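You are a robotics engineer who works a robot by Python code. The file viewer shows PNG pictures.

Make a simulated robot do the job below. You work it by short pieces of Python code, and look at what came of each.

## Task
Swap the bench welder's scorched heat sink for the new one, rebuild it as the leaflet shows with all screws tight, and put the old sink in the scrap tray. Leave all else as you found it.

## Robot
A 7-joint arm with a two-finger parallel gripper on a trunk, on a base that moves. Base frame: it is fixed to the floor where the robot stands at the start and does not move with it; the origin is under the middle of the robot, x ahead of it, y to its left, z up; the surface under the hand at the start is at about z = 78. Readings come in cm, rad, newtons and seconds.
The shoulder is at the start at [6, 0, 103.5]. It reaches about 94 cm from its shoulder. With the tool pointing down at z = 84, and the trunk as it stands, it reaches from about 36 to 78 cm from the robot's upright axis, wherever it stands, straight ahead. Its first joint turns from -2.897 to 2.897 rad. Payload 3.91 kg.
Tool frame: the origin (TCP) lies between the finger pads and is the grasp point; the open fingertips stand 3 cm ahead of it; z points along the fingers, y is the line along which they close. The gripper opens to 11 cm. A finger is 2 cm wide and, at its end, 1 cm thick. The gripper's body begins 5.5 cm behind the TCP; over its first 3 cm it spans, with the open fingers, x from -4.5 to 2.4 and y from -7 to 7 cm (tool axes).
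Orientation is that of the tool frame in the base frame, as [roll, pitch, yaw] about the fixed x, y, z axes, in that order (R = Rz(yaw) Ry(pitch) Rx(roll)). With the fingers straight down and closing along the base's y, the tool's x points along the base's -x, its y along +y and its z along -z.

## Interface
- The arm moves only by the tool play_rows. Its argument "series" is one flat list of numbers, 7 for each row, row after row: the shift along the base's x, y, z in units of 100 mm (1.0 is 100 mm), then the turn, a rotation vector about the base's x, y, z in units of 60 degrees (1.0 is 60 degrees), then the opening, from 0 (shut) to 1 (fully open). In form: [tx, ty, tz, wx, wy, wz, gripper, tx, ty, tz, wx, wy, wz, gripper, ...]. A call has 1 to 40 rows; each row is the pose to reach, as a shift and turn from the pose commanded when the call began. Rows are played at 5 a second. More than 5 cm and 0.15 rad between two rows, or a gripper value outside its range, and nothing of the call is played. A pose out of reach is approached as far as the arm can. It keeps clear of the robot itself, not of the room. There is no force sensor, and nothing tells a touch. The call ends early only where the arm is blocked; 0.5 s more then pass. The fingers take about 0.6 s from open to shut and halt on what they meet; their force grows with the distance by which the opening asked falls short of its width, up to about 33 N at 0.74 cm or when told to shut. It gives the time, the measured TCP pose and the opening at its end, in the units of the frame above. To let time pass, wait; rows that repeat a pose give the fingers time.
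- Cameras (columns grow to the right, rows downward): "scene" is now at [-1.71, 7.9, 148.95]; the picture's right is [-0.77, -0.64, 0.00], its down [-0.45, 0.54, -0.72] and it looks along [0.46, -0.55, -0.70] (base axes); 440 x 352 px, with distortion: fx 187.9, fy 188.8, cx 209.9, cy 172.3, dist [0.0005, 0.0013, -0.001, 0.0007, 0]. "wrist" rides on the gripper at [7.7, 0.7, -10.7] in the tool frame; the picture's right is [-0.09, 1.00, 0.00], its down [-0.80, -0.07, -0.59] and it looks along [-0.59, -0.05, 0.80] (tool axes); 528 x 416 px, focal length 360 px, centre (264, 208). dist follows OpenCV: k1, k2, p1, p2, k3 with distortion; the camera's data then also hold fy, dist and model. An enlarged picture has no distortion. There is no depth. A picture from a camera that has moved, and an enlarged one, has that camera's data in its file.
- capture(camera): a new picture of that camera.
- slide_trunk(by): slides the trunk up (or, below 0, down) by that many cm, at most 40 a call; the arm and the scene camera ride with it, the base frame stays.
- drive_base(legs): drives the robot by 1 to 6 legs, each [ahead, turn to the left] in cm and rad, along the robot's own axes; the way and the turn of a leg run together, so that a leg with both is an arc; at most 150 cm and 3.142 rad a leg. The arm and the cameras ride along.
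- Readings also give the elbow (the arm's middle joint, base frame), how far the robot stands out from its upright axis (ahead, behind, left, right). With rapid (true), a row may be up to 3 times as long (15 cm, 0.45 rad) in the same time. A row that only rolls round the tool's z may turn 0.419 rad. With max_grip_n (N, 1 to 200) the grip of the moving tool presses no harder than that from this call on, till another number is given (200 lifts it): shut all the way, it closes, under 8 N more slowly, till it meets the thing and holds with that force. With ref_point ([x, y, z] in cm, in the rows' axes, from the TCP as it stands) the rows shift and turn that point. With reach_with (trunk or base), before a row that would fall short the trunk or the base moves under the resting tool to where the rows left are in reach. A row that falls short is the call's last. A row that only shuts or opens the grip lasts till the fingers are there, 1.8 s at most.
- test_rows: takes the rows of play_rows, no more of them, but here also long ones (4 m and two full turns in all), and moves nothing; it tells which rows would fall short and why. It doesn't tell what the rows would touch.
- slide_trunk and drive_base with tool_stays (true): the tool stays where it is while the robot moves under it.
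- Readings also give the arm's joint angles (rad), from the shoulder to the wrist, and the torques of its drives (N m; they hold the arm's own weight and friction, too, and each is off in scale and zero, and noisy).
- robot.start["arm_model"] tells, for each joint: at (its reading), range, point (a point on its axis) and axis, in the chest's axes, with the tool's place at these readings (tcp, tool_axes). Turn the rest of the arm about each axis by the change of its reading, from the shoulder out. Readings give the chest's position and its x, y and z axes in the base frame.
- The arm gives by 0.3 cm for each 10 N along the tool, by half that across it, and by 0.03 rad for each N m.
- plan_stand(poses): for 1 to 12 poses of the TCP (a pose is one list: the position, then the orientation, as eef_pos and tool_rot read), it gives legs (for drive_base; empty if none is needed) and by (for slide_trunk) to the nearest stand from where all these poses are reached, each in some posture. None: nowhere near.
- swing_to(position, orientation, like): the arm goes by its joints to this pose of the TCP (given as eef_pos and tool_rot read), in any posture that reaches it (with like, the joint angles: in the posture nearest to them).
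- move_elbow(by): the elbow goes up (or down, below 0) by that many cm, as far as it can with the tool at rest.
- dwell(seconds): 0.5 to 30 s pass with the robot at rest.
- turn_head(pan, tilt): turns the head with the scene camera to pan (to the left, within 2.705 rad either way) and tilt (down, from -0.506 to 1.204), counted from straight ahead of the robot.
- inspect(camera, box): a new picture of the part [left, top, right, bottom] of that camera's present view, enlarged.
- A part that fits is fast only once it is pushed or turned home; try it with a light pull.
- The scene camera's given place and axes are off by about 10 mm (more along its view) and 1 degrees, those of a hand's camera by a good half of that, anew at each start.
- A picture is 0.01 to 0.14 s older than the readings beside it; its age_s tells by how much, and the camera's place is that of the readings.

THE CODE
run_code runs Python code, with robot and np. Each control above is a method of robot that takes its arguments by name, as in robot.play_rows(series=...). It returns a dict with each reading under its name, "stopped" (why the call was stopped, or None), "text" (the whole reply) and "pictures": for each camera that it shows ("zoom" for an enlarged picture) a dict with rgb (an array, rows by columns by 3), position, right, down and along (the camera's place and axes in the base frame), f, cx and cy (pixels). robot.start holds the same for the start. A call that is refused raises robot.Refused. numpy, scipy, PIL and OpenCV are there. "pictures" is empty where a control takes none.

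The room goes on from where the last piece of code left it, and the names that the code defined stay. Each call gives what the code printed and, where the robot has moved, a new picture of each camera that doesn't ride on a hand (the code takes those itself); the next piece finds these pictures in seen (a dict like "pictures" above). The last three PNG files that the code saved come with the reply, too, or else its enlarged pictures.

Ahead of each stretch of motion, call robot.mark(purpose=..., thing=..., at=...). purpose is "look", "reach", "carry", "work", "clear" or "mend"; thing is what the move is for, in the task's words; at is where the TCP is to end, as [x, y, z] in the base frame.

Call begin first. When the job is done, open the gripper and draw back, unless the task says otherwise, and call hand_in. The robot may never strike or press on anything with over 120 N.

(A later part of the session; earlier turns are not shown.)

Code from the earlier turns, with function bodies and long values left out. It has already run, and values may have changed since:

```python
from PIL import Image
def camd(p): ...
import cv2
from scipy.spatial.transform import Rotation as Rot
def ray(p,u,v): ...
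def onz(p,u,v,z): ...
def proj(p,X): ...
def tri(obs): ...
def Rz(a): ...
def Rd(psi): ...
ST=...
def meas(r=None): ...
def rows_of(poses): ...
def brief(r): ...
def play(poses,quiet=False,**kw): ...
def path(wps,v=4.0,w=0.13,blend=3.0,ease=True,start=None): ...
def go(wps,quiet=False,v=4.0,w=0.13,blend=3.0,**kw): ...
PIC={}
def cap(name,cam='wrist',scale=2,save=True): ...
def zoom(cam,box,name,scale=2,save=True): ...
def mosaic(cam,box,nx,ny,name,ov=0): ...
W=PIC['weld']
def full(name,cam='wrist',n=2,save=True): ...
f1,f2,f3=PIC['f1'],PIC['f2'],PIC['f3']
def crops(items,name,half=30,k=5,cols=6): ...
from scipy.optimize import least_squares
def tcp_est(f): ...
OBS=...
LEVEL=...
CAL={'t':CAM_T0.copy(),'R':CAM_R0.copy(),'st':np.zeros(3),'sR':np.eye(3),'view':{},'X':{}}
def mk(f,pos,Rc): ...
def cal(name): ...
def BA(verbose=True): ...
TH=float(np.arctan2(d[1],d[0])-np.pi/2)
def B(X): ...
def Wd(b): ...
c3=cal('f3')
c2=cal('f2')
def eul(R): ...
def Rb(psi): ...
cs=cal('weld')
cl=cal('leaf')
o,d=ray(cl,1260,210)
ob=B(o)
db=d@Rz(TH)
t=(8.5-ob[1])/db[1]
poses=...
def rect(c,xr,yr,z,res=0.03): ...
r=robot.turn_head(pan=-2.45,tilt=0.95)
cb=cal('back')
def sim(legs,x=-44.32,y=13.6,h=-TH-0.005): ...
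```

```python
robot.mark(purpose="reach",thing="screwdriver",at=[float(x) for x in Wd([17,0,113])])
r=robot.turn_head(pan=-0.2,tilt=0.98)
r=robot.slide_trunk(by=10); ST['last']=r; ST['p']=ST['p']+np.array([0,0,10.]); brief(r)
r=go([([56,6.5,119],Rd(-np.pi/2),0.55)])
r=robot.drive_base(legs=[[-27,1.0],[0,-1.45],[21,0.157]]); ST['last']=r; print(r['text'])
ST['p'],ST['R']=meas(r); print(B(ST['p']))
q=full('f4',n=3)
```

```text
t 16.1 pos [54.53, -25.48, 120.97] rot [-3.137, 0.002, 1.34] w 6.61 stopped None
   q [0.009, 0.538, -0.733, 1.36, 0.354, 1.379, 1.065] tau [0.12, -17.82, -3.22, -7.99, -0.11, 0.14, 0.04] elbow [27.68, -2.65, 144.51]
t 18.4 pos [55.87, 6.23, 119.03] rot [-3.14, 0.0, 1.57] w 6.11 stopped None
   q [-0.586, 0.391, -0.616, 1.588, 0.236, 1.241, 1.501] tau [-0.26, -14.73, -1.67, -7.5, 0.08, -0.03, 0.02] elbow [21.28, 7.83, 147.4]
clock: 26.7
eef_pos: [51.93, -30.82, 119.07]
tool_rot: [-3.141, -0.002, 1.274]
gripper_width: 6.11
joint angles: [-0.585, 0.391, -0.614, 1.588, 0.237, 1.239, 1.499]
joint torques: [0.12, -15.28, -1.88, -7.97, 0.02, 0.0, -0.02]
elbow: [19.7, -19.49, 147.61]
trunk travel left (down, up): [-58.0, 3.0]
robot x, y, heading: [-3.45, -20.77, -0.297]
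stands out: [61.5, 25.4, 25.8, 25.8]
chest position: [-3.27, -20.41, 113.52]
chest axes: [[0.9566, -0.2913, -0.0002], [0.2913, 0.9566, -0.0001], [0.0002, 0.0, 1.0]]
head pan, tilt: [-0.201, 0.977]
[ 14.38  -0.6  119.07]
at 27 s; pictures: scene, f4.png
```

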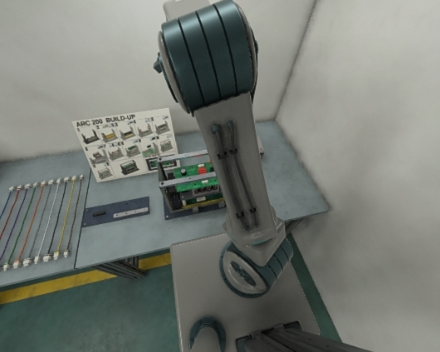

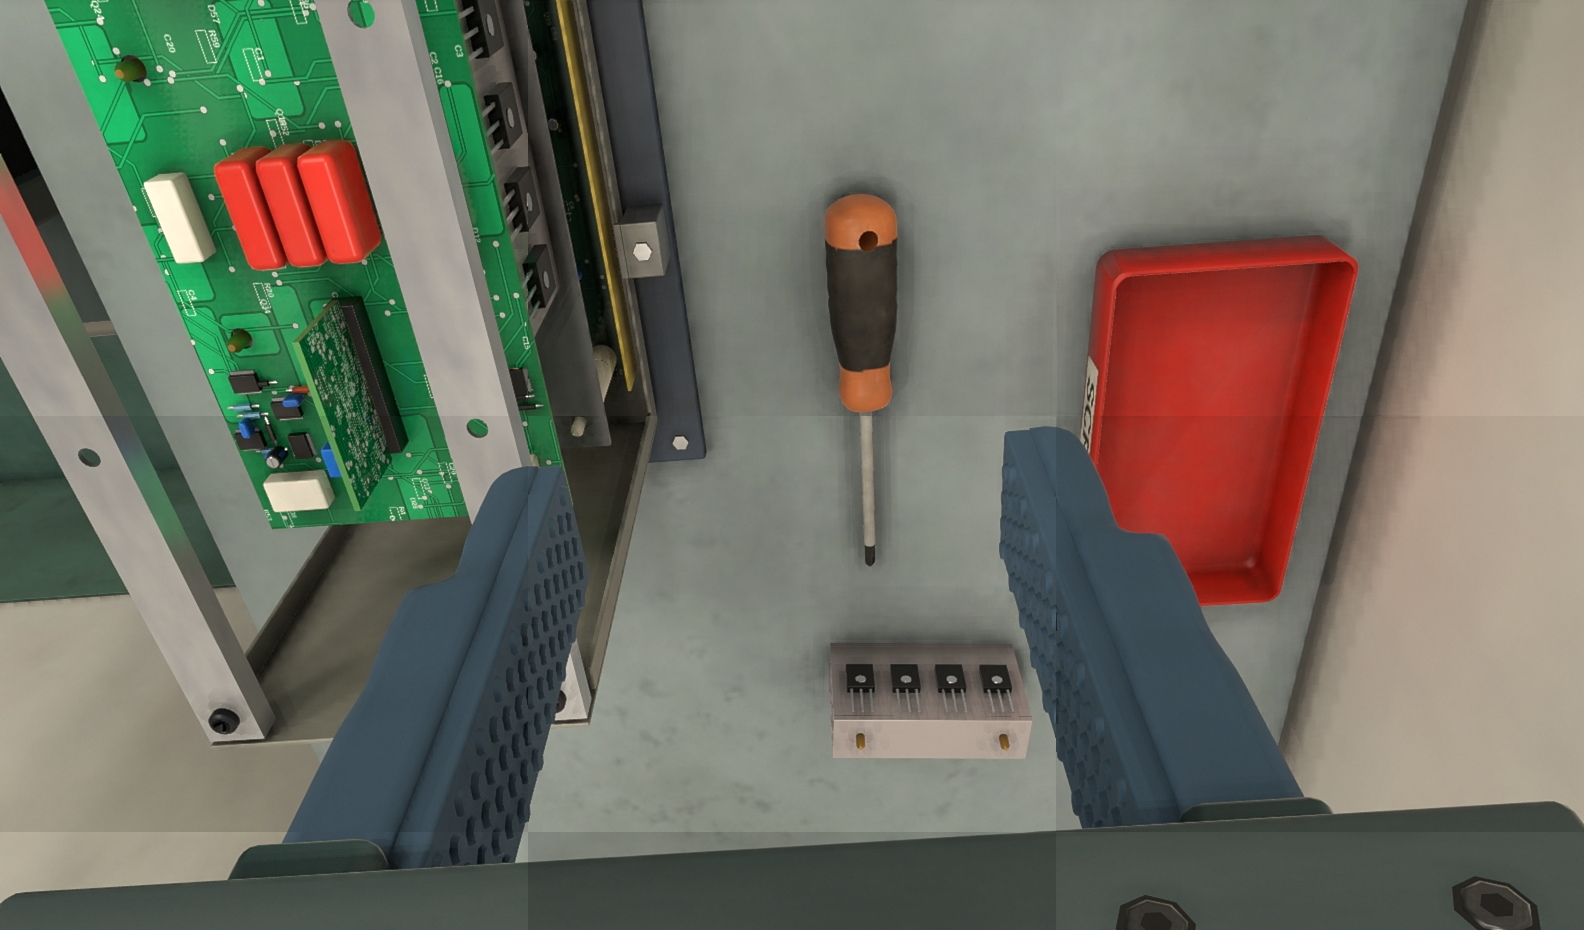

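```python
c4=cal('f4'); X=CAL['X']
chk={'holeF1':(360,14),'holeF2':(477,428),'holeN2':(89,457),'scrNR':(221,724),'brdNR':(271,528),'sdhole':(868,241),'cardTR':(357,508),'cardTL':(296,343)}
for n,uv in chk.items(): print(n,proj(c4,X[n]),uv,B(onz(c4,*uv,X[n][2]))-B(X[n]))
print('boltFR',B(onz(c4,680,443,78.71)),'clampFR',B(onz(c4,642,252,81.46)))
q=mosaic('scene',[150,140,240,212],2,2,'s4'); q['cam']='scene'; print(camd(q))
cs=cal('s4')
for n in ('scrNL','scrFL','holeN1','boltNL'): print(n,proj(cs,X[n]))
```

```text
holeF1 [361.11   4.88] (360, 14) [-0.08 -0.17  0.  ]
holeF2 [477.31 422.86] (477, 428) [-0.05 -0.15  0.  ]
holeN2 [ 88.43 452.89] (89, 457) [-0.04 -0.12  0.  ]
scrNR [221.95 722.22] (221, 724) [-0.06 -0.07  0.  ]
brdNR [272.6  524.73] (271, 528) [-0.11 -0.13  0.  ]
sdhole [870.31 235.41] (868, 241) [-0.11 -0.24  0.  ]
cardTR [358.64 504.7 ] (357, 508) [-0.09 -0.11  0.  ]
cardTL [295.83 337.96] (296, 343) [-0.05 -0.15  0.  ]
boltFR [  7.21 -17.95  78.71] clampFR [ 7.3  -7.2  81.46]
{'position': [0.76, -7.67, 157.2], 'right': [-0.4764, -0.8792, 0.0001], 'down': [-0.7291, 0.395, -0.5589], 'along': [0.4914, -0.2664, -0.8292], 'f': 1833.2, 'cx': 585.0, 'cy': 313.8, 'age_s': 0.03, 'cam': 'scene'}
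scrNL [112.88 422.34]
scrFL [ 91.59 184.69]
holeN1 [385.85 375.87]
boltNL [165.63 744.89]
at 27 s; pictures: s4.png
```

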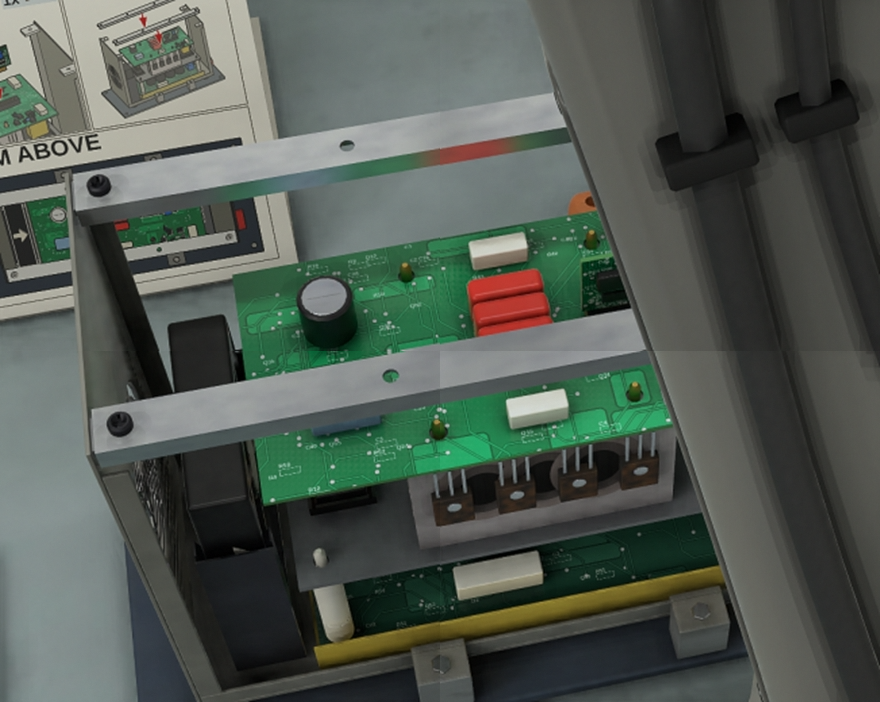

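```python
for n,uv in chk.items(): OBS[n].append(('f4',)+uv)
OBS['boltFR']=[('f4',680,443),('f3',635,615)]; LEVEL[3].append('boltFR')
OBS['clampFR']=[('f4',642,252),('f3',601,444)]; LEVEL[7].append('clampFR')
OBS['sdtip']=[('f4',870,566),('f3',829,738)]
OBS['nsB1']=[('f4',831,644),('f3',785,806),('f1',205,567,3)][:2]
OBS['nsB2']=[('f4',1014,646),('f3',973,815)]
OBS['nsPin1']=[('f4',860,746),('f2',516,839),('weld',1086,470)]
OBS['nsPin2']=[('f4',1006,746),('weld',1050,367)]
OBS['nsT_NR']=[('f4',834,757),('weld',1115,509),('f1',150,643)]
OBS['nsT_FR']=[('f4',1026,758),('weld',1066,364)]
OBS['nsT_FL']=[('f4',1031,719),('weld',1009,354)]
OBS['pinNL']=[('f4',122,75),('f2',608,148),('f3',1,345,3)][:2]
OBS['pinNR']=[('f4',231,347),('f2',453,346),('f3',128,609)]
s=BA(False); X=CAL['X']; print(s.cost,CAL['t'],s.x[:13])
for n in ['scrNL','scrNR','holeN1','holeN2','sdhole','sdtip','nsB1','nsB2','nsPin1','nsPin2','nsT_NR','nsT_FR','nsT_FL','pinNL','pinNR','boltFR']:
    print(n,B(X[n]),[round(float(np.linalg.norm(proj(cal(o[0]),X[n])-o[1:3])),1) for o in OBS[n]])
c4=cal('f4')
for n,a,z in [('butt',(861,194),79.7),('wideL',(825,225),79.5),('wideR',(898,225),79.5),('midL',(828,300),79.5),('midR',(897,300),79.5),('front',(866,412),79.3),('trayNL',(1099,258),80.5),('trayFL',(1358,255),80.5),('trayFR',(1281,600),80.5),('trayN',(1089,400),80.5)]:
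    print(n,B(onz(c4,*a,z)))
print('cam-derived tcp - ST',CAL['view']['f4'][0]-ST['p'])
Image.fromarray(rect(c4,(10,42),(-40,0),79.4,0.04)).save('r.png')
```

```text
32.467795523830986 [  7.92   0.74 -10.5 ] [ 0.17  0.04  0.22 -0.    0.   -0.    1.44 -0.2  -1.07  0.01  0.    0.02  0.01]
scrNL [ -5.5   14.66 102.87] [0.8, 1.0]
scrNR [ -5.54 -14.71 102.88] [0.2, 0.5, 1.3, 1.1]
holeN1 [ -5.52   4.95 102.53] [0.5, 0.1, 0.6]
holeN2 [ -5.55  -5.04 102.52] [0.4, 0.4, 0.1, 0.1]
sdhole [17.31 -7.59 80.75] [0.8, 1.0, 0.7, 0.6]
sdtip [ 16.79 -26.51  78.33] [0.1, 0.1]
nsB1 [ 14.24 -32.37  77.7 ] [0.3, 0.3]
nsB2 [ 25.29 -33.69  77.38] [0.5, 0.5]
nsPin1 [ 15.53 -33.66  85.46] [0.4, 0.6, 0.7]
nsPin2 [ 23.61 -34.53  85.24] [0.2, 0.1]
nsT_NR [ 14.03 -35.18  84.55] [0.3, 1.3, 1.3]
nsT_FR [ 24.91 -36.2   84.54] [0.1, 0.1]
nsT_FL [ 25.09 -33.37  84.38] [0.3, 0.3]
pinNL [-3.95  3.42 96.14] [0.3, 0.3]
pinNR [-3.98 -4.52 96.18] [0.4, 0.9, 0.8]
boltFR [  7.25 -17.75  78.75] [0.4, 0.4]
butt [17.12 -5.86 79.7 ]
wideL [15.45 -7.13 79.5 ]
wideR [18.74 -7.4  79.5 ]
midL [ 15.37 -10.58  79.5 ]
midR [ 18.61 -10.85  79.5 ]
front [ 16.92 -16.55  79.3 ]
trayNL [27.67 -9.31 80.5 ]
trayFL [ 39.3  -10.15  80.5 ]
trayFR [ 39.36 -29.22  80.5 ]
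trayN [ 27.78 -16.25  80.5 ]
cam-derived tcp - ST [ 0.06  0.11 -0.12]
at 27 s; pictures: r.png
```

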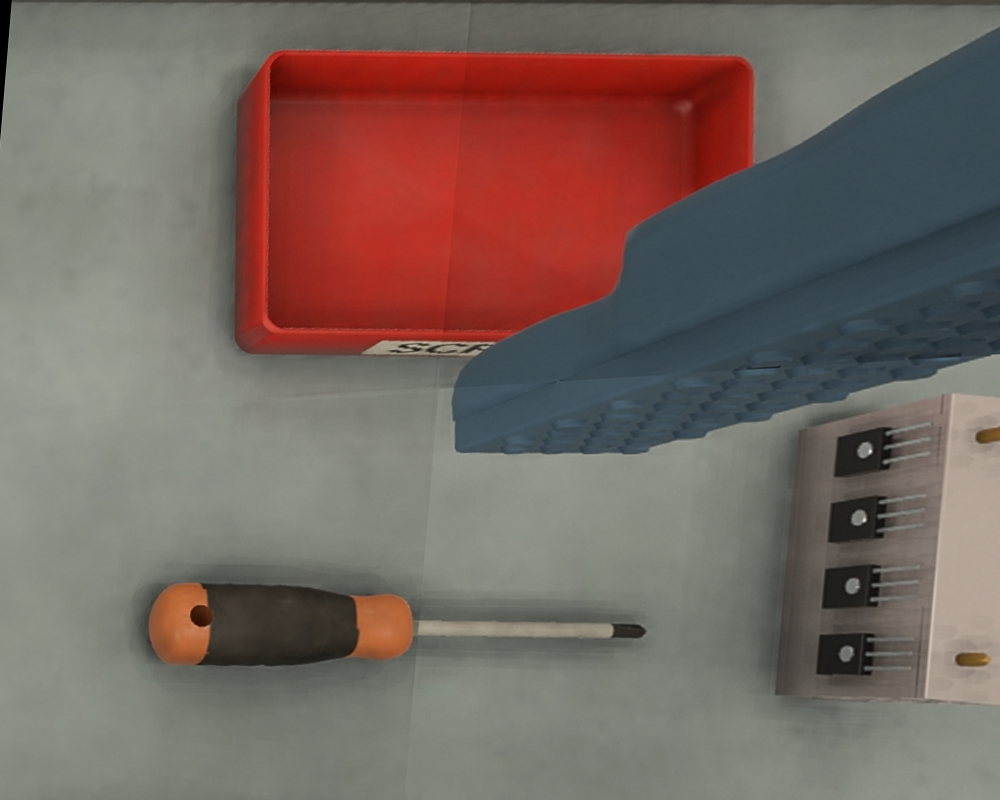

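```python
OBS['osBR']=[('f1',671,290),('weld',625,651)]
OBS['osBL']=[('f1',962,286),('weld',378,597)]
s=BA(False); X=CAL['X']
for n in ['osBR','osBL','deckNR','deckNL']: print(n,B(X[n]),[round(float(np.linalg.norm(proj(cal(o[0]),X[n])-o[1:3])),1) for o in OBS[n]])
c4=cal('f4');c3=cal('f3');cW=cal('weld')
def onplane(c,u,v,p0,n):
    o,d=ray(c,u,v); o=B(o); d=d@Rz(TH); n=np.array(n,float); return o+d*((np.array(p0)-o)@n)/(d@n)
a=B(X['nsT_NR']);b=B(X['nsT_FR']); e=(b-a)/np.linalg.norm(b-a); nn=np.array([-e[1],e[0],0]); print('sink dir',e,np.linalg.norm(b-a))
tl=B(onz(c4,832,720,84.55)); tr=B(onz(c4,1031,719,84.55)); print('top edge',tl,tr,(tl-a)@nn)
for c,u,v in ((c4,831,644),(c4,1014,646),(c3,785,806),(c3,973,815)): print(onplane(c,u,v,(tl+tr)/2,nn))
crops([(W,52,682),(W,815,870),(W,625,651),(W,378,597),(f1,671,290),(f1,962,286),(f1,489,274),(W,780,701)],'c',half=40,k=4,cols=4)
```

```text
osBR [-5.26 -6.06 88.56] [0.2, 0.2]
osBL [-5.06  5.01 88.17] [0.5, 0.7]
deckNR [ -5.79 -12.96  87.99] [1.5, 1.7]
deckNL [-5.8  10.31 88.01] [0.4, 0.5]
sink dir [ 1.   -0.09 -0.  ] 10.931940989422937
top edge [ 14.07 -32.4   84.55] [ 25.05 -33.25  84.55] 2.774362042212551
[ 14.23 -32.33  77.74]
[ 25.24 -33.35  77.81]
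[ 14.26 -32.33  77.73]
[ 25.2  -33.35  77.7 ]
at 27 s; pictures: c.png
```

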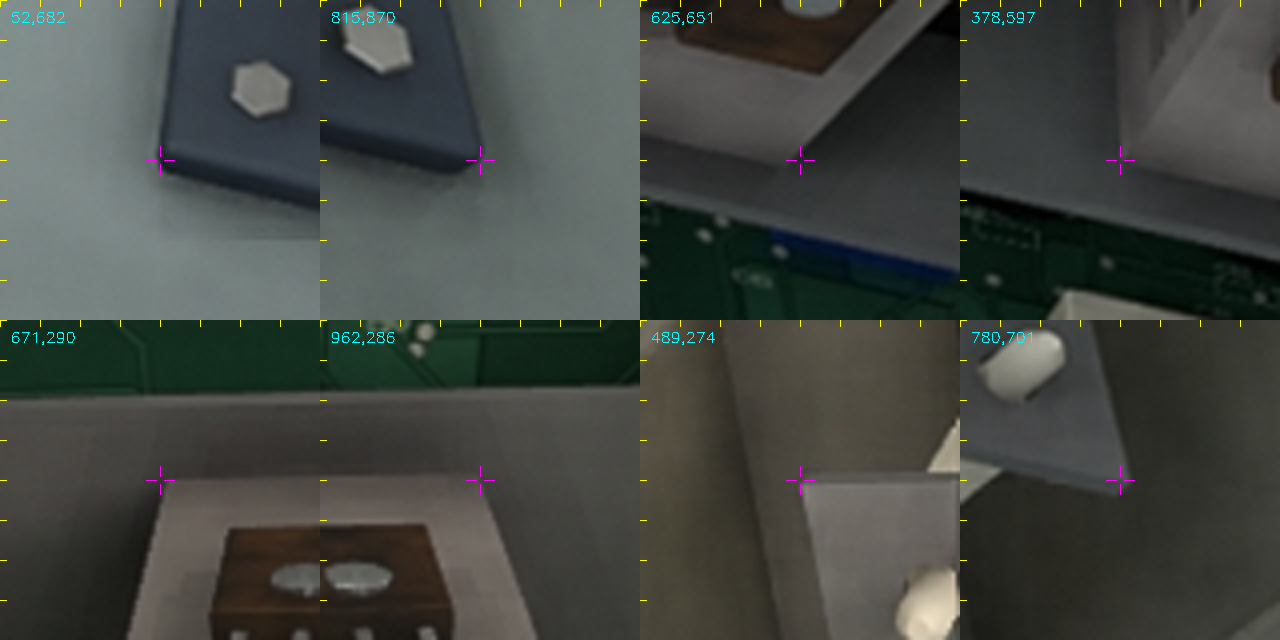

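```python
ZT=77.75
def mark(purpose,thing,b): robot.mark(purpose=purpose,thing=thing,at=[round(float(x),1) for x in Wd(b)])
def brief(r):
    p,R=meas(r)
    print('t',r['clock'],'bench',B(p),'err',(p-ST['p'])@Rz(TH),'rerr',np.round(Rot.from_matrix(R@ST['R'].T).as_rotvec()@Rz(TH)*1000,0),'w',r['gripper_width'],'stopped',r['stopped'])
    print('   q',r['joint angles'],'tau',r['joint torques'],'elbow',B(r['elbow']))
def grip(g,quiet=False,**kw): return play([(ST['p'],ST['R'],g)],quiet=quiet,**kw)
def shot(name,n=3,save=True,loaded=False):
    q=full(name,n=n,save=save); q['cmd']=(ST['p'].copy(),ST['R'].copy()); q['loaded']=loaded; return q
SD_HOME=np.array([17.03,-9.9,81.05]); SD_PSI=-np.pi/2-0.016
mark('reach','screwdriver',SD_HOME)
r=go([(Wd(SD_HOME+[0,0,10]),Rb(SD_PSI),0.52),(Wd(SD_HOME),None,0.5,2.5)],blend=5)
q=shot('g1',n=2)
```

```text
t 30.2 bench [17.22 -9.93 81.15] err [ 0.19 -0.03  0.1 ] rerr [-1.  3.  3.] w 5.5 stopped None
   q [-0.18, 1.021, -0.323, 1.691, 0.565, 0.527, 1.087] tau [0.42, -21.41, -2.28, -4.72, -0.02, 0.04, -0.07] elbow [ -1.41  -2.07 130.08]
at 30 s; pictures: scene, g1.png
```

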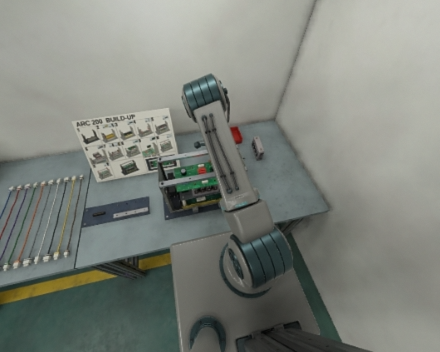

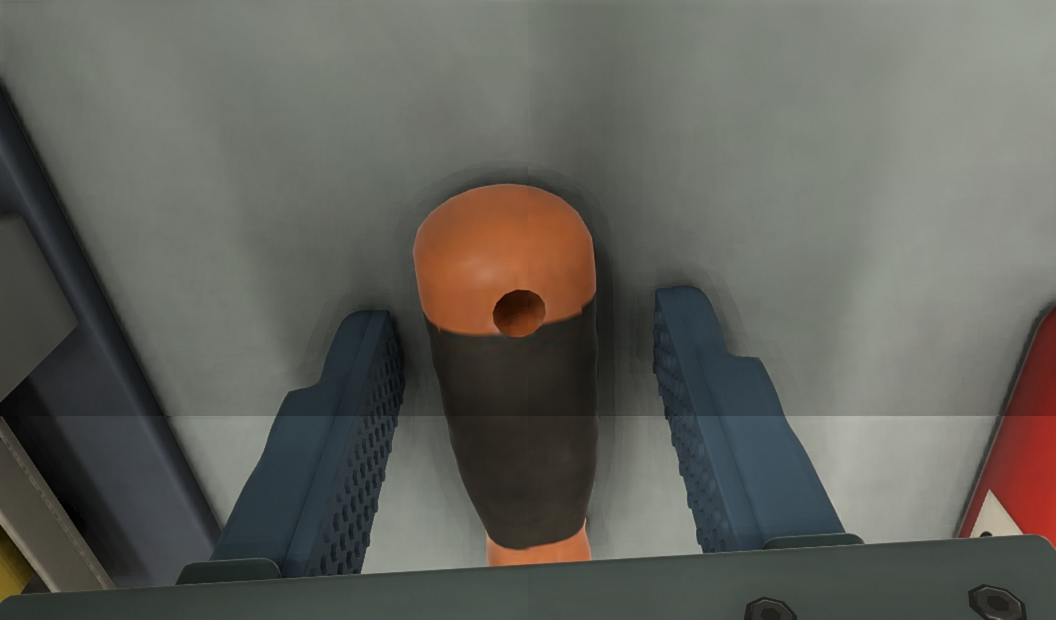

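```python
X_,res=tri([(cal('f1'),256,434),(cal('weld'),1088,569),(cal('f4'),211,744)]); print('wall top corner',B(X_),res)
def Rxb(a): return Rz(TH)@Rot.from_euler('x',a).as_matrix()@Rz(-TH)
def Ryb(a): return Rz(TH)@Rot.from_euler('y',a).as_matrix()@Rz(-TH)
mark('reach','screwdriver',SD_HOME)
r=grip(0.0,max_grip_n=10)
GZ=1.85; LSD=16.0
def piv(G,tilt): 
    R=Rxb(tilt)@Rb(-np.pi/2); return Wd(G)-GZ*R[:,2],R
T0=np.array([-1,-14.4,100.4]); G0=T0+LSD*np.array([0,np.sin(np.pi/4),np.cos(np.pi/4)])
wps=[(Wd(SD_HOME+[0,0,6]),None,0,3),piv([16,-7,112],0.55)+(0,),piv([8,-4,118],np.pi/4)+(0,),piv(G0+[0,0,6],np.pi/4)+(0,),piv(G0,np.pi/4)+(0,2.5)]
ps=path(wps,blend=4)
print(len(ps),robot.test_rows(series=rows_of(ps))['text'])
print([np.round(B(p+R@np.array([-LSD,0,GZ])),1).tolist() for p,R,g in ps])
q=shot('g2',n=2)
```

```text
wall top corner [ -6.53 -15.92 102.5 ] [np.float64(0.06852724005045371), np.float64(0.07789032328485701), np.float64(0.06322385849022048)]
t 32.2 bench [17.25 -9.9  81.16] err [0.22 0.   0.11] rerr [-1.  4.  3.] w 3.35 stopped None
   q [-0.182, 1.023, -0.325, 1.689, 0.565, 0.531, 1.089] tau [0.22, -21.74, -2.51, -4.59, -0.04, 0.02, -0.02] elbow [ -1.74  -1.69 130.41]
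18 every row is in reach
[[16.8, -25.9, 80.1], [16.8, -25.9, 82.7], [16.7, -25.8, 85.6], [16.6, -25.3, 88.2], [16.5, -24.7, 90.8], [16.4, -24.1, 93.4], [16.3, -23.3, 96.1], [16.2, -22.4, 98.8], [16.0, -21.4, 101.5], [14.8, -20.1, 103.7], [12.2, -18.2, 105.0], [9.1, -16.2, 106.0], [5.6, -15.1, 106.5], [1.8, -14.7, 106.5], [-0.6, -14.4, 105.4], [-1.0, -14.4, 103.3], [-1.0, -14.4, 101.2], [-1.0, -14.4, 100.4]]
at 32 s; pictures: scene, g2.png
```

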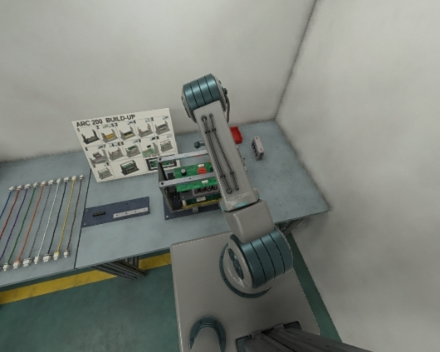

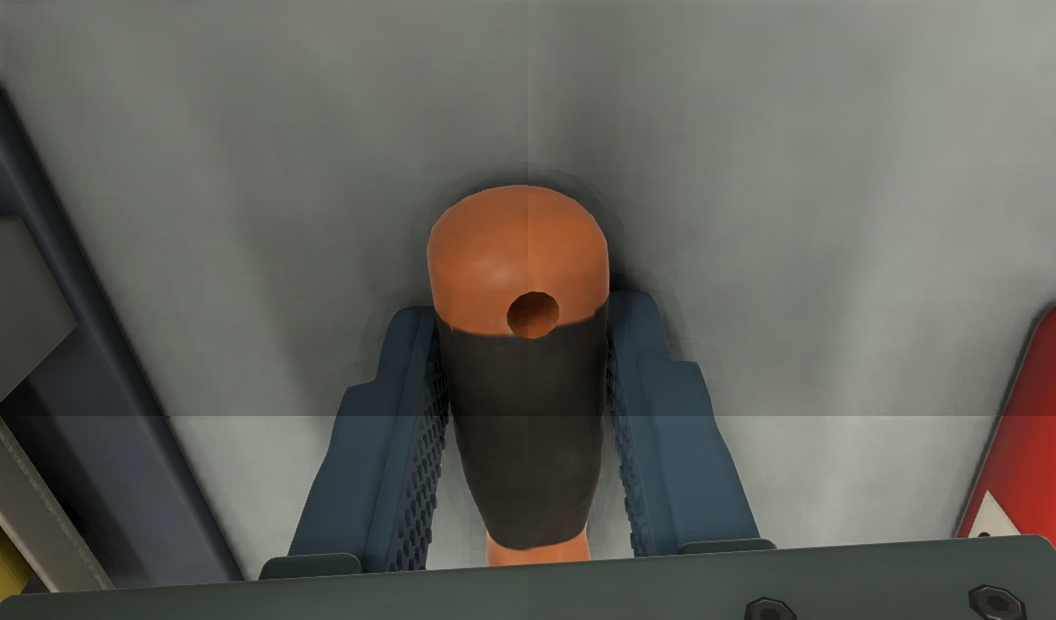

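```python
mark('carry','screwdriver',[13,-5,119.5])
wps=[(Wd(SD_HOME+[0,0,6]),None,0,3),piv([16,-7,110],0.5)+(0,),piv([13,-4,118.5],np.pi/4)+(0,)]
r=go(wps,blend=4)
q=shot('g3',n=2)
p=zoom('scene',[170,60,320,180],'s5',2)
```

```text
t 35.0 bench [ 13.23  -5.27 119.77] err [ 0.23  0.04 -0.04] rerr [-3.  0. -0.] w 3.35 stopped None
   q [0.106, 0.384, -0.197, 1.679, 0.822, 1.44, 1.007] tau [0.54, -16.18, -0.45, -7.95, 0.72, 0.63, -0.04] elbow [-18.08  -9.5  147.17]
at 35 s; pictures: scene, g3.png, s5.png
```

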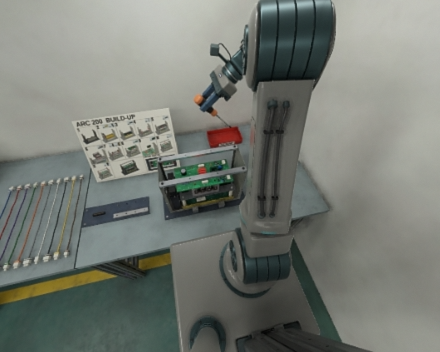

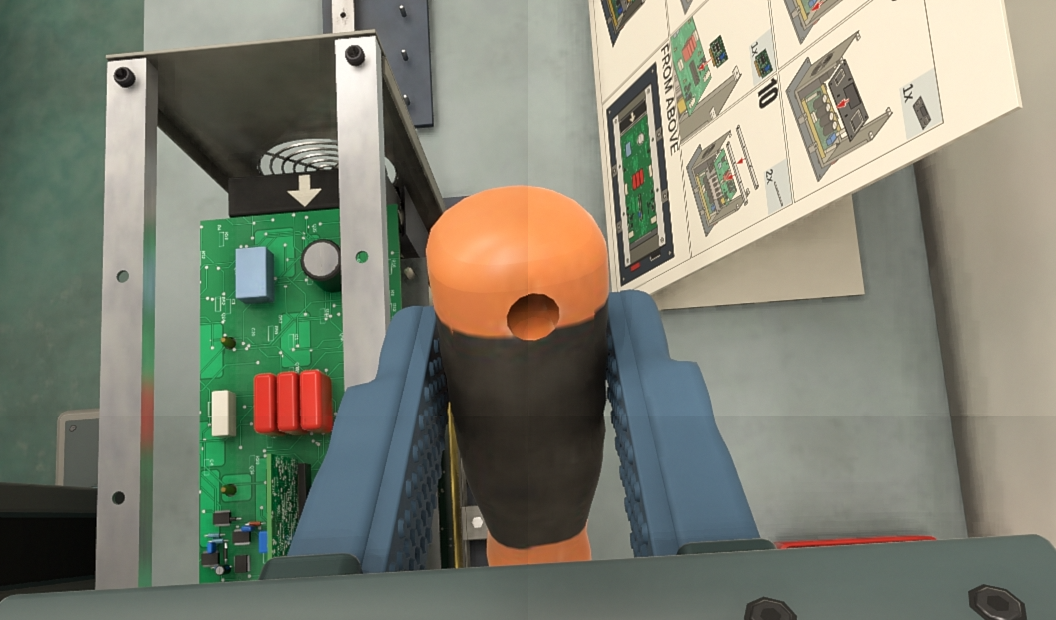

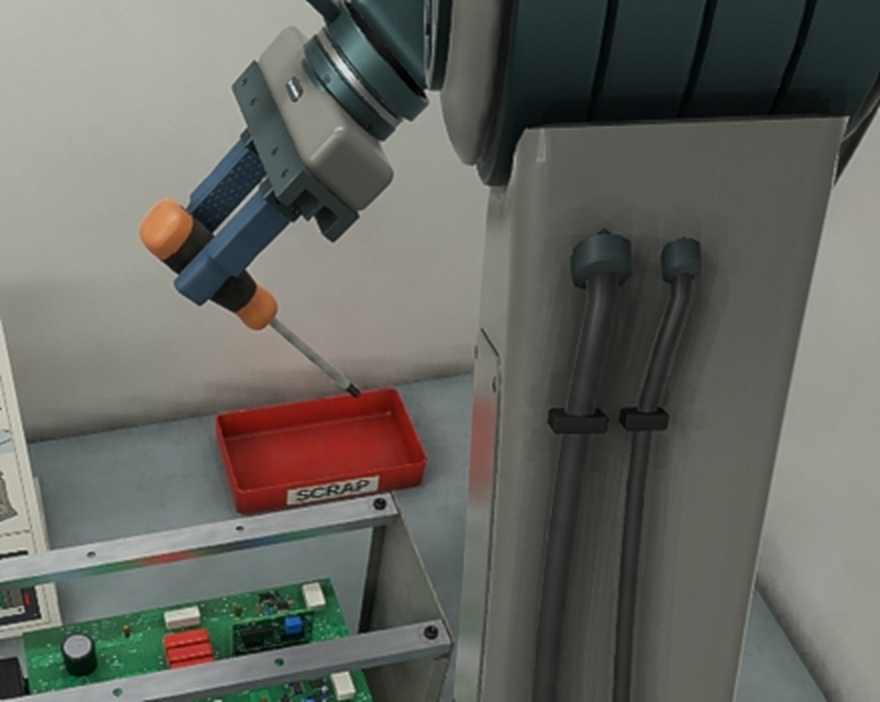

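```python
off=Rz(TH)@np.array([0.19,0.02,0.03]); ST['p']=ST['p']+off
for k in ('g1','g2','g3'): PIC[k]['cmd']=(PIC[k]['cmd'][0]+off,PIC[k]['cmd'][1])
for n,uv in {'scrNL':(122,73),'scrFL':(355,51),'holeN1':(123,276),'holeN2':(119,498),'holeF1':(362,257),'brdNL':(200,221),'brdFL':(397,205),'cap':(320,259)}.items():
    print(n,proj(cal('g3'),CAL['X'][n]),uv); OBS[n].append(('g3',)+uv)
s=BA(False); X=CAL['X']; np.set_printoptions(precision=3); print(s.cost,CAL['t'],s.x[:13]); np.set_printoptions(precision=2)
for n in ['scrNL','scrNR','scrFL','scrFR','holeN1','holeN2']:
    print(n,B(X[n]),[round(float(np.linalg.norm(proj(cal(o[0]),X[n])-o[1:3])),1) for o in OBS[n]])
PIC['s5']['cam']='scene'
def in_tool_plane(c,u,v,pose,axis=1,val=0.0):
    p,R=pose; o,d=ray(c,u,v); o=R.T@(o-p); d=R.T@d; return o+d*(val-o[axis])/d[axis]
pose=CAL['view']['g3']
for n,a in [('tip',(358,395)),('shaft root',(271,322)),('butt',(150,212))]: print(n,in_tool_plane(cal('s5'),a[0]/2,a[1]/2,pose))
print(proj(cal('s5'),X['scrNR'])*2,proj(cal('s5'),X['scrFR'])*2)
```

```text
scrNL [124.6  79.2] (122, 73)
scrFL [355.03  56.75] (355, 51)
holeN1 [124.59 280.47] (123, 276)
holeN2 [119.45 501.58] (119, 498)
holeF1 [362.49 261.63] (362, 257)
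brdNL [201.48 224.9 ] (200, 221)
brdFL [398.19 208.21] (397, 205)
cap [323.73 263.68] (320, 259)
37.55107112629921 [  7.957   0.729 -10.518] [ 0.207  0.029  0.202 -0.003  0.005 -0.001  1.46  -0.1   -1.098  0.012  0.003  0.022  0.01 ]
scrNL [ -5.51  14.68 102.96] [1.2, 0.9, 0.9]
scrNR [ -5.51 -14.68 102.96] [0.4, 0.5, 1.3, 1.2]
scrFL [  5.48  14.68 102.97] [0.7, 1.0, 1.2]
scrFR [  5.43 -14.67 102.97] [1.4, 0.5, 3.0]
holeN1 [ -5.51   4.97 102.6 ] [0.4, 0.1, 0.7, 0.2]
holeN2 [ -5.52  -5.02 102.59] [0.3, 0.5, 0.1, 0.2, 0.6]
tip [-17.37   0.     3.07]
shaft root [-7.67 -0.    2.33]
butt [3.62 0.   1.1 ]
[428.15 629.64] [376.78 501.3 ]
at 35 s; pictures: none, as the robot has not moved
```

```python
GZ=1.7; LSD=16.7; th0=np.radians(41)
T0=np.array([-1,-14.6,100.2]); T1=np.array([-1,-15.7,100.2])
def GG(T,th): return T+LSD*np.array([0,np.sin(th),np.cos(th)])
wps=[piv(GG(T0,th0)+[0.5,0.3,5.3],np.pi/4)+(0,),piv(GG(T0,th0),np.pi/4)+(0,2.0),piv(GG(T1,th0),np.pi/4)+(0,0.8)]
for f in np.linspace(0,1,7)[1:]:
    wps.append(piv(GG(T1,th0+(np.radians(6)-th0)*f),np.pi/4*(1-f))+(0,1.1))
ps=path(wps,blend=2.5,w=0.08); print(len(ps),robot.test_rows(series=rows_of(ps))['text'])
mark('work','screwdriver',B(ps[-1][0]))
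r=play(ps)
q=shot('g4',n=2,loaded=True)
p=zoom('scene',[170,110,270,210],'s6',2); p['cam']='scene'
```

```text
19 every row is in reach
t 39.1 bench [ -1.02 -13.74 118.37] err [-0.02  0.22 -0.14] rerr [ 1.  2. -1.] w 3.17 stopped None
   q [0.035, -0.04, -0.161, 2.089, -0.007, 1.094, 1.381] tau [0.11, -8.82, -0.02, -8.21, -0.41, 0.1, 0.02] elbow [-33.41  -7.49 151.35]
at 39 s; pictures: scene, g4.png, s6.png
```

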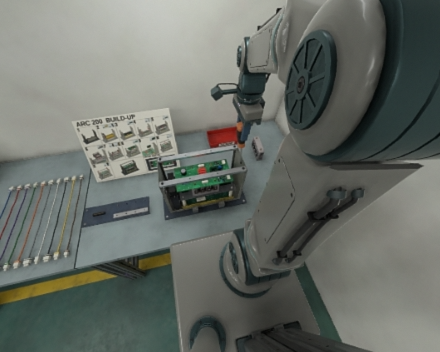

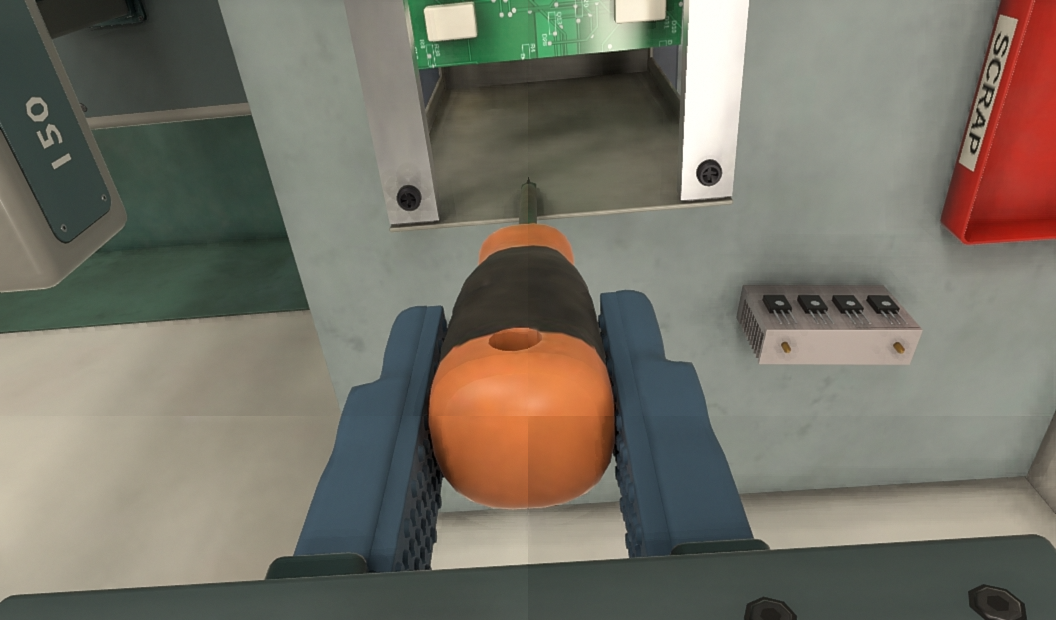

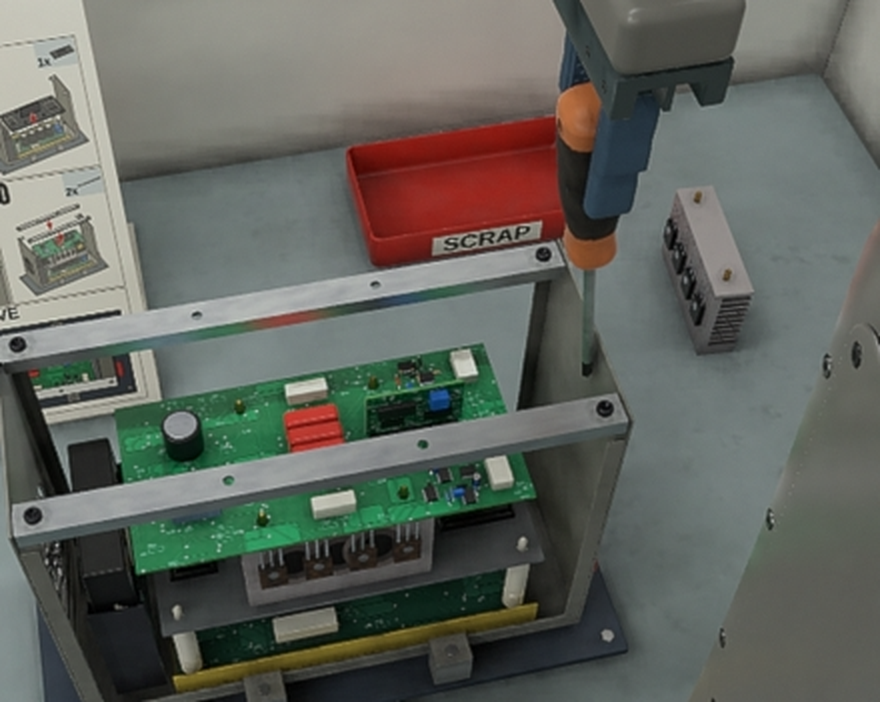

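```python
p=zoom('scene',[215,112,260,164],'s7',2.5); p['cam']='scene'
p=zoom('wrist',[180,60,380,140],'g4z',1.5)
print(camd(PIC['s7']))
```

```text
{'position': [0.75, -7.66, 157.19], 'right': [-0.4767, -0.8791, 0.0001], 'down': [-0.7289, 0.3952, -0.559], 'along': [0.4914, -0.2665, -0.8292], 'f': 1273.6, 'cx': 33.0, 'cy': 406.3, 'age_s': 0.039, 'cam': 'scene'}
at 39 s; pictures: s7.png, g4z.png
```

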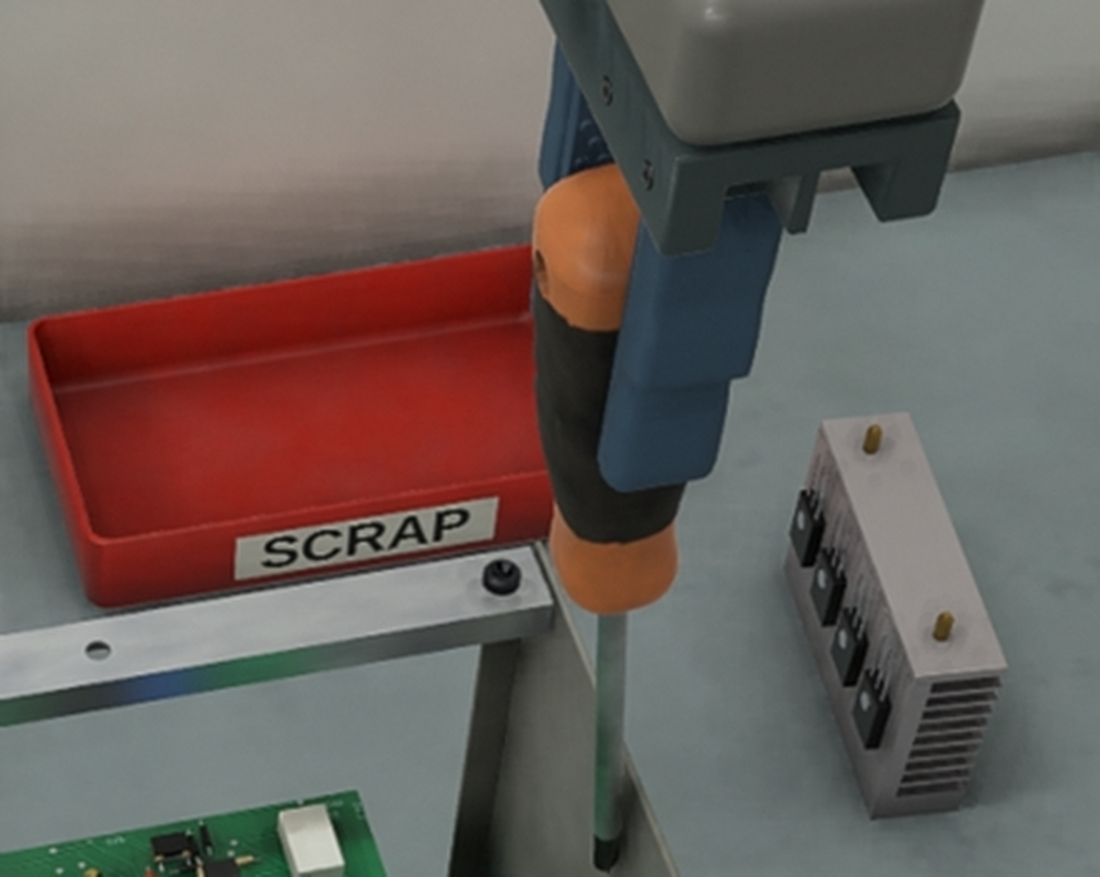

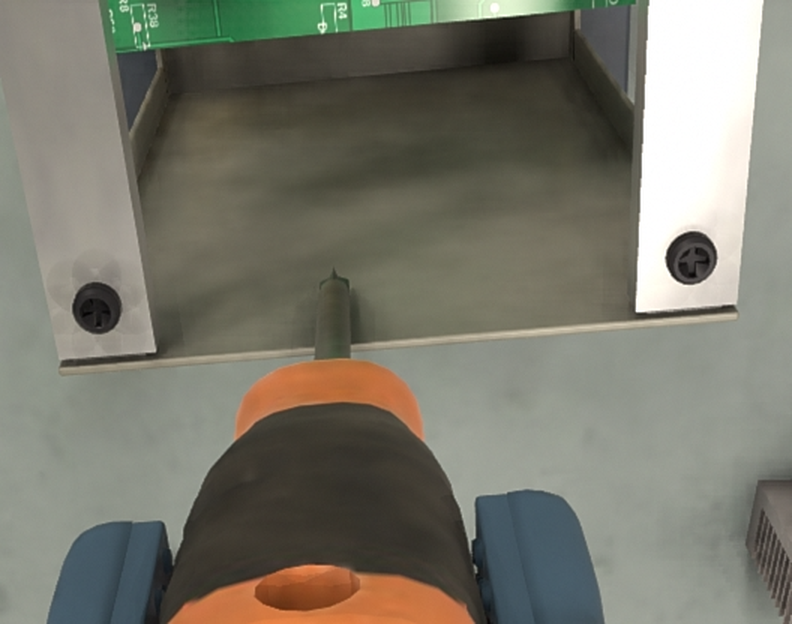

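```python
def refit(name,obs,sp=0.15,sr=0.004,verbose=True):
    """small pose correction of one picture from known points (bench coords or names)"""
    c=cal(name); Rc=np.array([c['right'],c['down'],c['along']]).T
    P=np.array([CAL['X'][o[0]] if isinstance(o[0],str) else Wd(o[0]) for o in obs]); uv=np.array([o[1:3] for o in obs],float)
    def m(x): return mk(c,c['position']+x[:3],Rot.from_rotvec(x[3:]).as_matrix()@Rc)
    sg=max(0.5,c['f']/1500)
    s=least_squares(lambda x:np.concatenate([((proj(m(x),P)-uv)/sg).ravel(),x[:3]/sp,x[3:]/sr]),np.zeros(6))
    if verbose: print(name,'refit',np.round(s.x[:3],2),np.round(s.x[3:]*1000,1),'res',np.round(np.linalg.norm(proj(m(s.x),P)-uv,axis=1),1))
    return m(s.x)
def tool_of(c):
    Rc=np.array([c['right'],c['down'],c['along']]).T; R=Rc@CAL['R'].T; return c['position']-R@CAL['t'],R
def sib(name,c_ref,ref):
    """camera of picture `name`, taken at the same stand as refitted picture c_ref"""
    f=PIC[name]; return mk(f,c_ref['position'],np.array([c_ref['right'],c_ref['down'],c_ref['along']]).T)
cw=refit('g4',[('scrNR',408,200),('scrFR',710,175),('brdNR',415,68)])
cs=refit('s6',[('scrNR',605/2,406/2),('scrFR',545/2,251/2),('scrNL',32/2,513/2),('holeN2',422/2,444/2),('holeF2',375/2,285/2),('holeN1',228/2,480/2),('boltNR',607/2,635/2)],sp=0.3,sr=0.005)
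pose=tool_of(cw); print('tool',B(pose[0]))
cs7=sib('s7',cs,'s6'); cwz=sib('g4z',cw,'g4')
def plane(c,a,b):
    o,d1=ray(c,*a); _,d2=ray(c,*b); n=np.cross(d1,d2); return o,n/np.linalg.norm(n)
def axis_from(pl1,pl2,pose,zs=(0,18)):
    p,R=pose; out=[]
    for z in zs:
        A=np.array([pl1[1],pl2[1],R[:,2]]); b=np.array([pl1[1]@pl1[0],pl2[1]@pl2[0],R[:,2]@p+z]); out.append(R.T@(np.linalg.solve(A,b)-p))
    return np.array(out)
pl1=plane(cs7,(612/2.5,615/2.5),(606/2.5,860/2.5)); pl2=plane(cw,(529,195),(521,430))
print(axis_from(pl1,pl2,pose,(-2,2,10,18)))
for n,a in [('tip',(605,871)),('root',(613,590)),('handle mid',(606,380))]: print(n,in_tool_plane(cs7,a[0]/2.5,a[1]/2.5,pose))
Xt,res=tri([(cs7,605/2.5,871/2.5),(cwz,334/1.5,281/1.5)]); print('tip',pose[1].T@(Xt-pose[0]),B(Xt),res)
```

```text
g4 refit [-0.02  0.08 -0.12] [ 0.4 -2.3  2.4] res [0.3 0.3 0.4]
s6 refit [0.03 0.15 0.07] [-0.6  0.7  2.6] res [0.1 0.8 0.5 0.2 0.4 0.1 0.4]
tool [ -1.09 -13.66 118.23]
[[ 0.56 -0.03 -2.  ]
 [ 0.08 -0.03  2.  ]
 [-0.88 -0.03 10.  ]
 [-1.84 -0.03 18.  ]]
tip [-1.91  0.   18.68]
root [-0.76  0.    8.84]
handle mid [0.21 0.   2.76]
tip [-1.93 -0.06 18.58] [ -1.15 -15.55  99.65] [np.float64(0.04610400708519419), np.float64(0.0461040070851826)]
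at 39 s; pictures: none, as the robot has not moved
```

```python
b0=B(ST['p'])
mark('work','screwdriver',[-1,-15.75,b0[2]])
r=go([(Wd([-1,-15.78,b0[2]+0.05]),None,0,0.8),(Wd([-1,-15.2,b0[2]+0.3]),None,0,0.8)],blend=0)
r=grip(0,max_grip_n=200)
mark('reach','near right screw',[-5.5,-14.7,122.3])
r=go([(Wd([-1.2,-14.8,123.2]),None,0,2.5),(Wd([-5.5,-14.7,122.6]),None,0,2.0)],blend=1.2)
q=shot('g5',n=2)
p=zoom('scene',[215,112,270,170],'s8',2.5); p['cam']='scene'
p=zoom('wrist',[230,60,300,115],'g5z',1.5)
```

```text
t 40.6 bench [ -1.29 -15.16 118.6 ] err [-0.29  0.04 -0.21] rerr [-2.  3. -1.] w 3.12 stopped None
   q [0.051, -0.038, -0.178, 2.082, -0.012, 1.101, 1.351] tau [-0.26, -8.92, 0.42, -8.14, -0.07, -0.04, 0.03] elbow [-33.18  -7.75 151.49]
t 41.3 bench [ -1.24 -15.15 118.65] err [-0.24  0.05 -0.16] rerr [-2.  3. -1.] w 3.1 stopped None
   q [0.051, -0.038, -0.178, 2.079, -0.012, 1.101, 1.351] tau [0.24, -8.3, 0.13, -8.03, -0.02, 0.03, -0.05] elbow [-33.18  -7.75 151.49]
t 43.0 bench [ -5.71 -14.63 122.54] err [-0.21  0.07 -0.06] rerr [-2.  3. -1.] w 3.1 stopped None
   q [0.056, -0.188, -0.169, 2.11, -0.038, 1.22, 1.365] tau [0.41, -6.29, 0.38, -8.15, -0.06, 0.0, -0.08] elbow [-39.18  -7.44 151.59]
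at 43 s; pictures: scene, g5.png, s8.png, g5z.png
```

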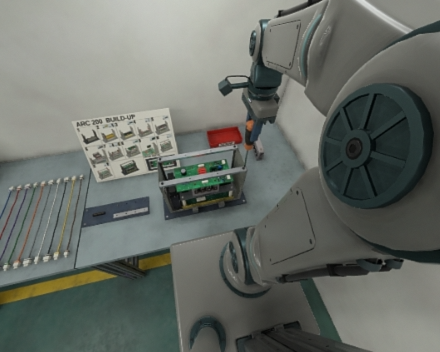

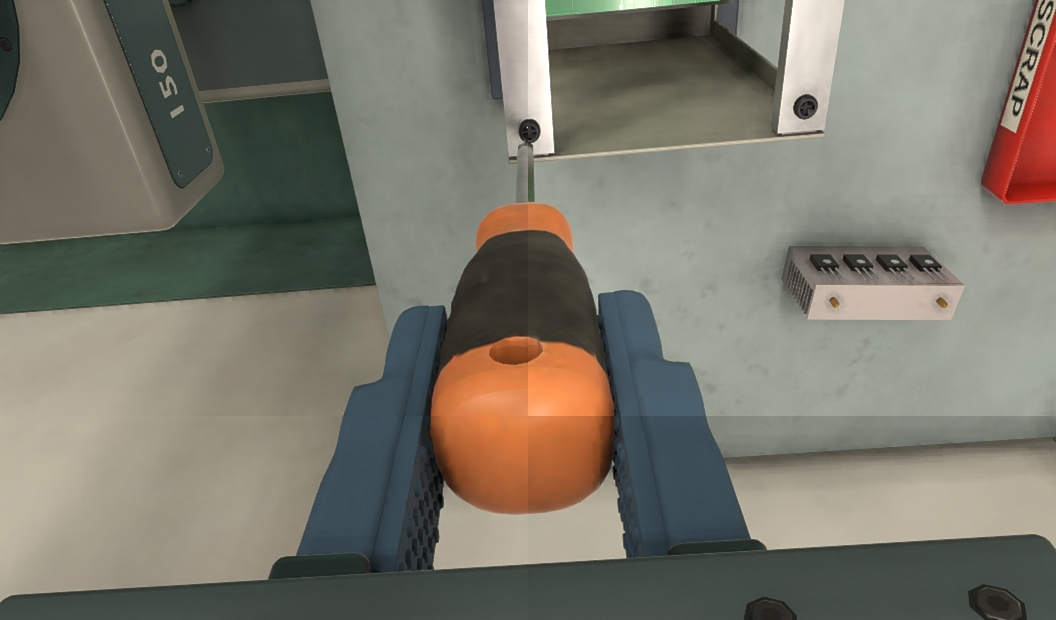

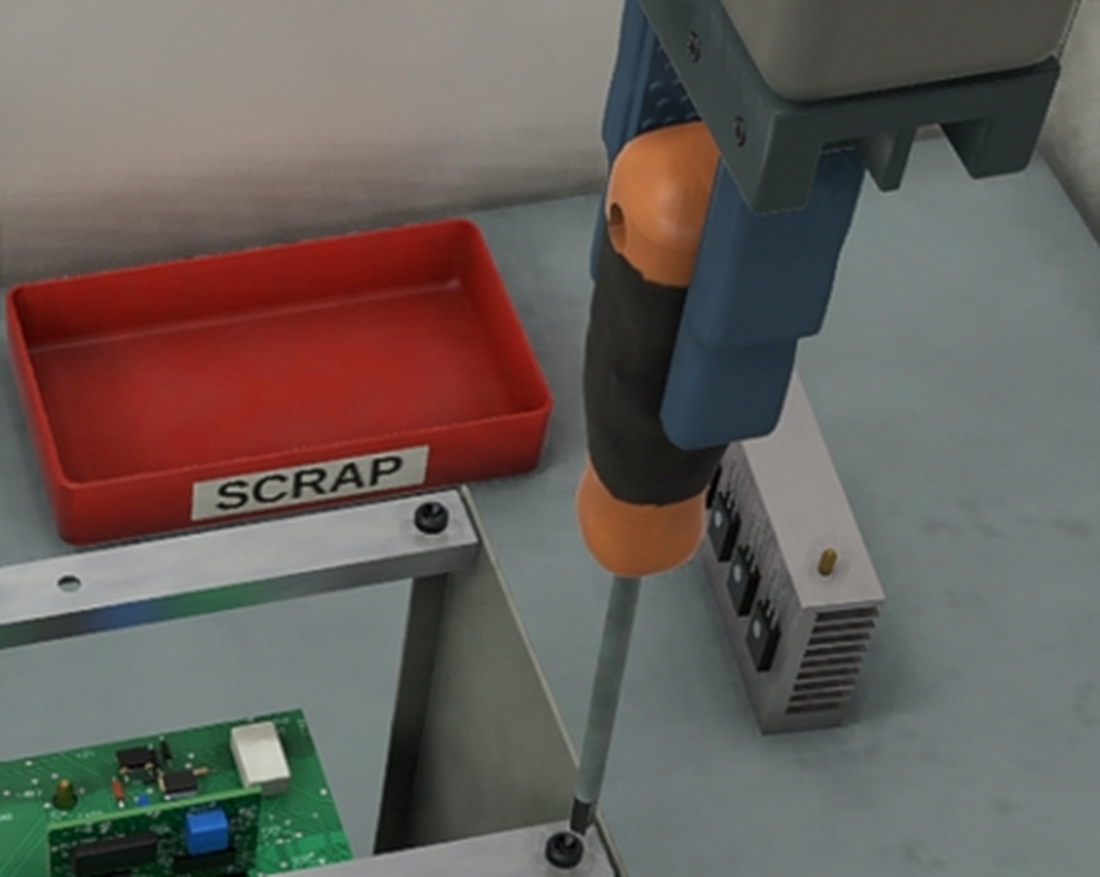

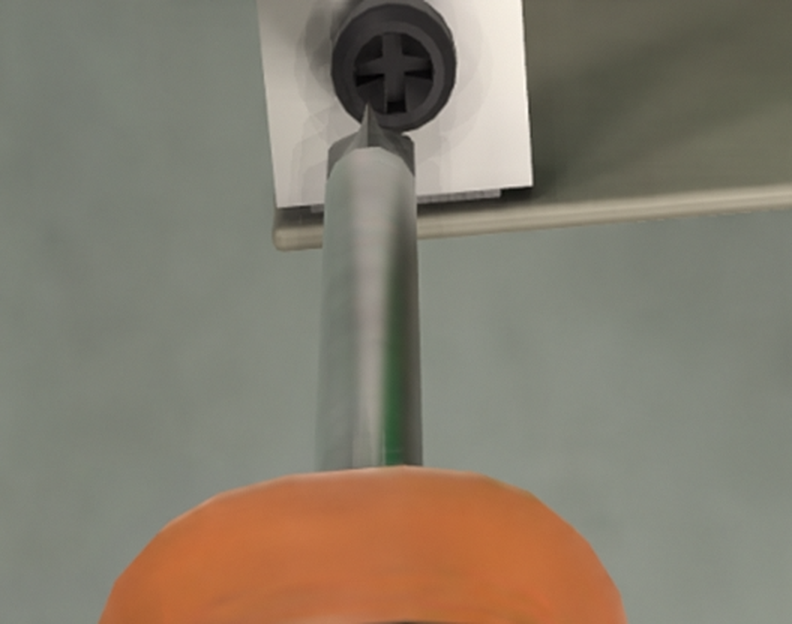

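```python
p=zoom('scene',[230,155,255,175],'s9',2.5); p['cam']='scene'
cw=refit('g5',[('scrNR',529.3,132),('scrFR',806.5,108)],sp=0.1,sr=0.003)
cs=refit('s8',[('scrNR',566/2.5,847/2.5),('scrFR',432/2.5,513/2.5),('holeF2',69/2.5,582/2.5),('nsPin1',829/2.5,552/2.5)],sp=0.3,sr=0.005)
pose=tool_of(cw); print('tool',B(pose[0]))
cwz=sib('g5z',cw,'g5'); print(proj(cwz,CAL['X']['scrNR'])*1.5)
pl1=plane(cs,(627/2.5,580/2.5),(586/2.5,797/2.5)); pl2=plane(cw,(526,150),(522,440))
print(axis_from(pl1,pl2,pose,(-2,2,10,18.6)))
print('tip',in_tool_plane(cs,577/2.5,838/2.5,pose))
```

```text
g5 refit [ 0.03  0.06 -0.08] [2.5 0.1 1.8] res [0.2 0.3]
s8 refit [0.31 0.22 0.  ] [-1.5  3.   0.5] res [0.7 0.3 0.7 0.6]
tool [ -5.6  -14.53 122.42]
[393.22  69.28]
[[ 0.37 -0.02 -2.  ]
 [ 0.22 -0.02  2.  ]
 [-0.06 -0.02 10.  ]
 [-0.37 -0.03 18.6 ]]
tip [-0.37  0.   19.06]
at 43 s; pictures: s9.png
```

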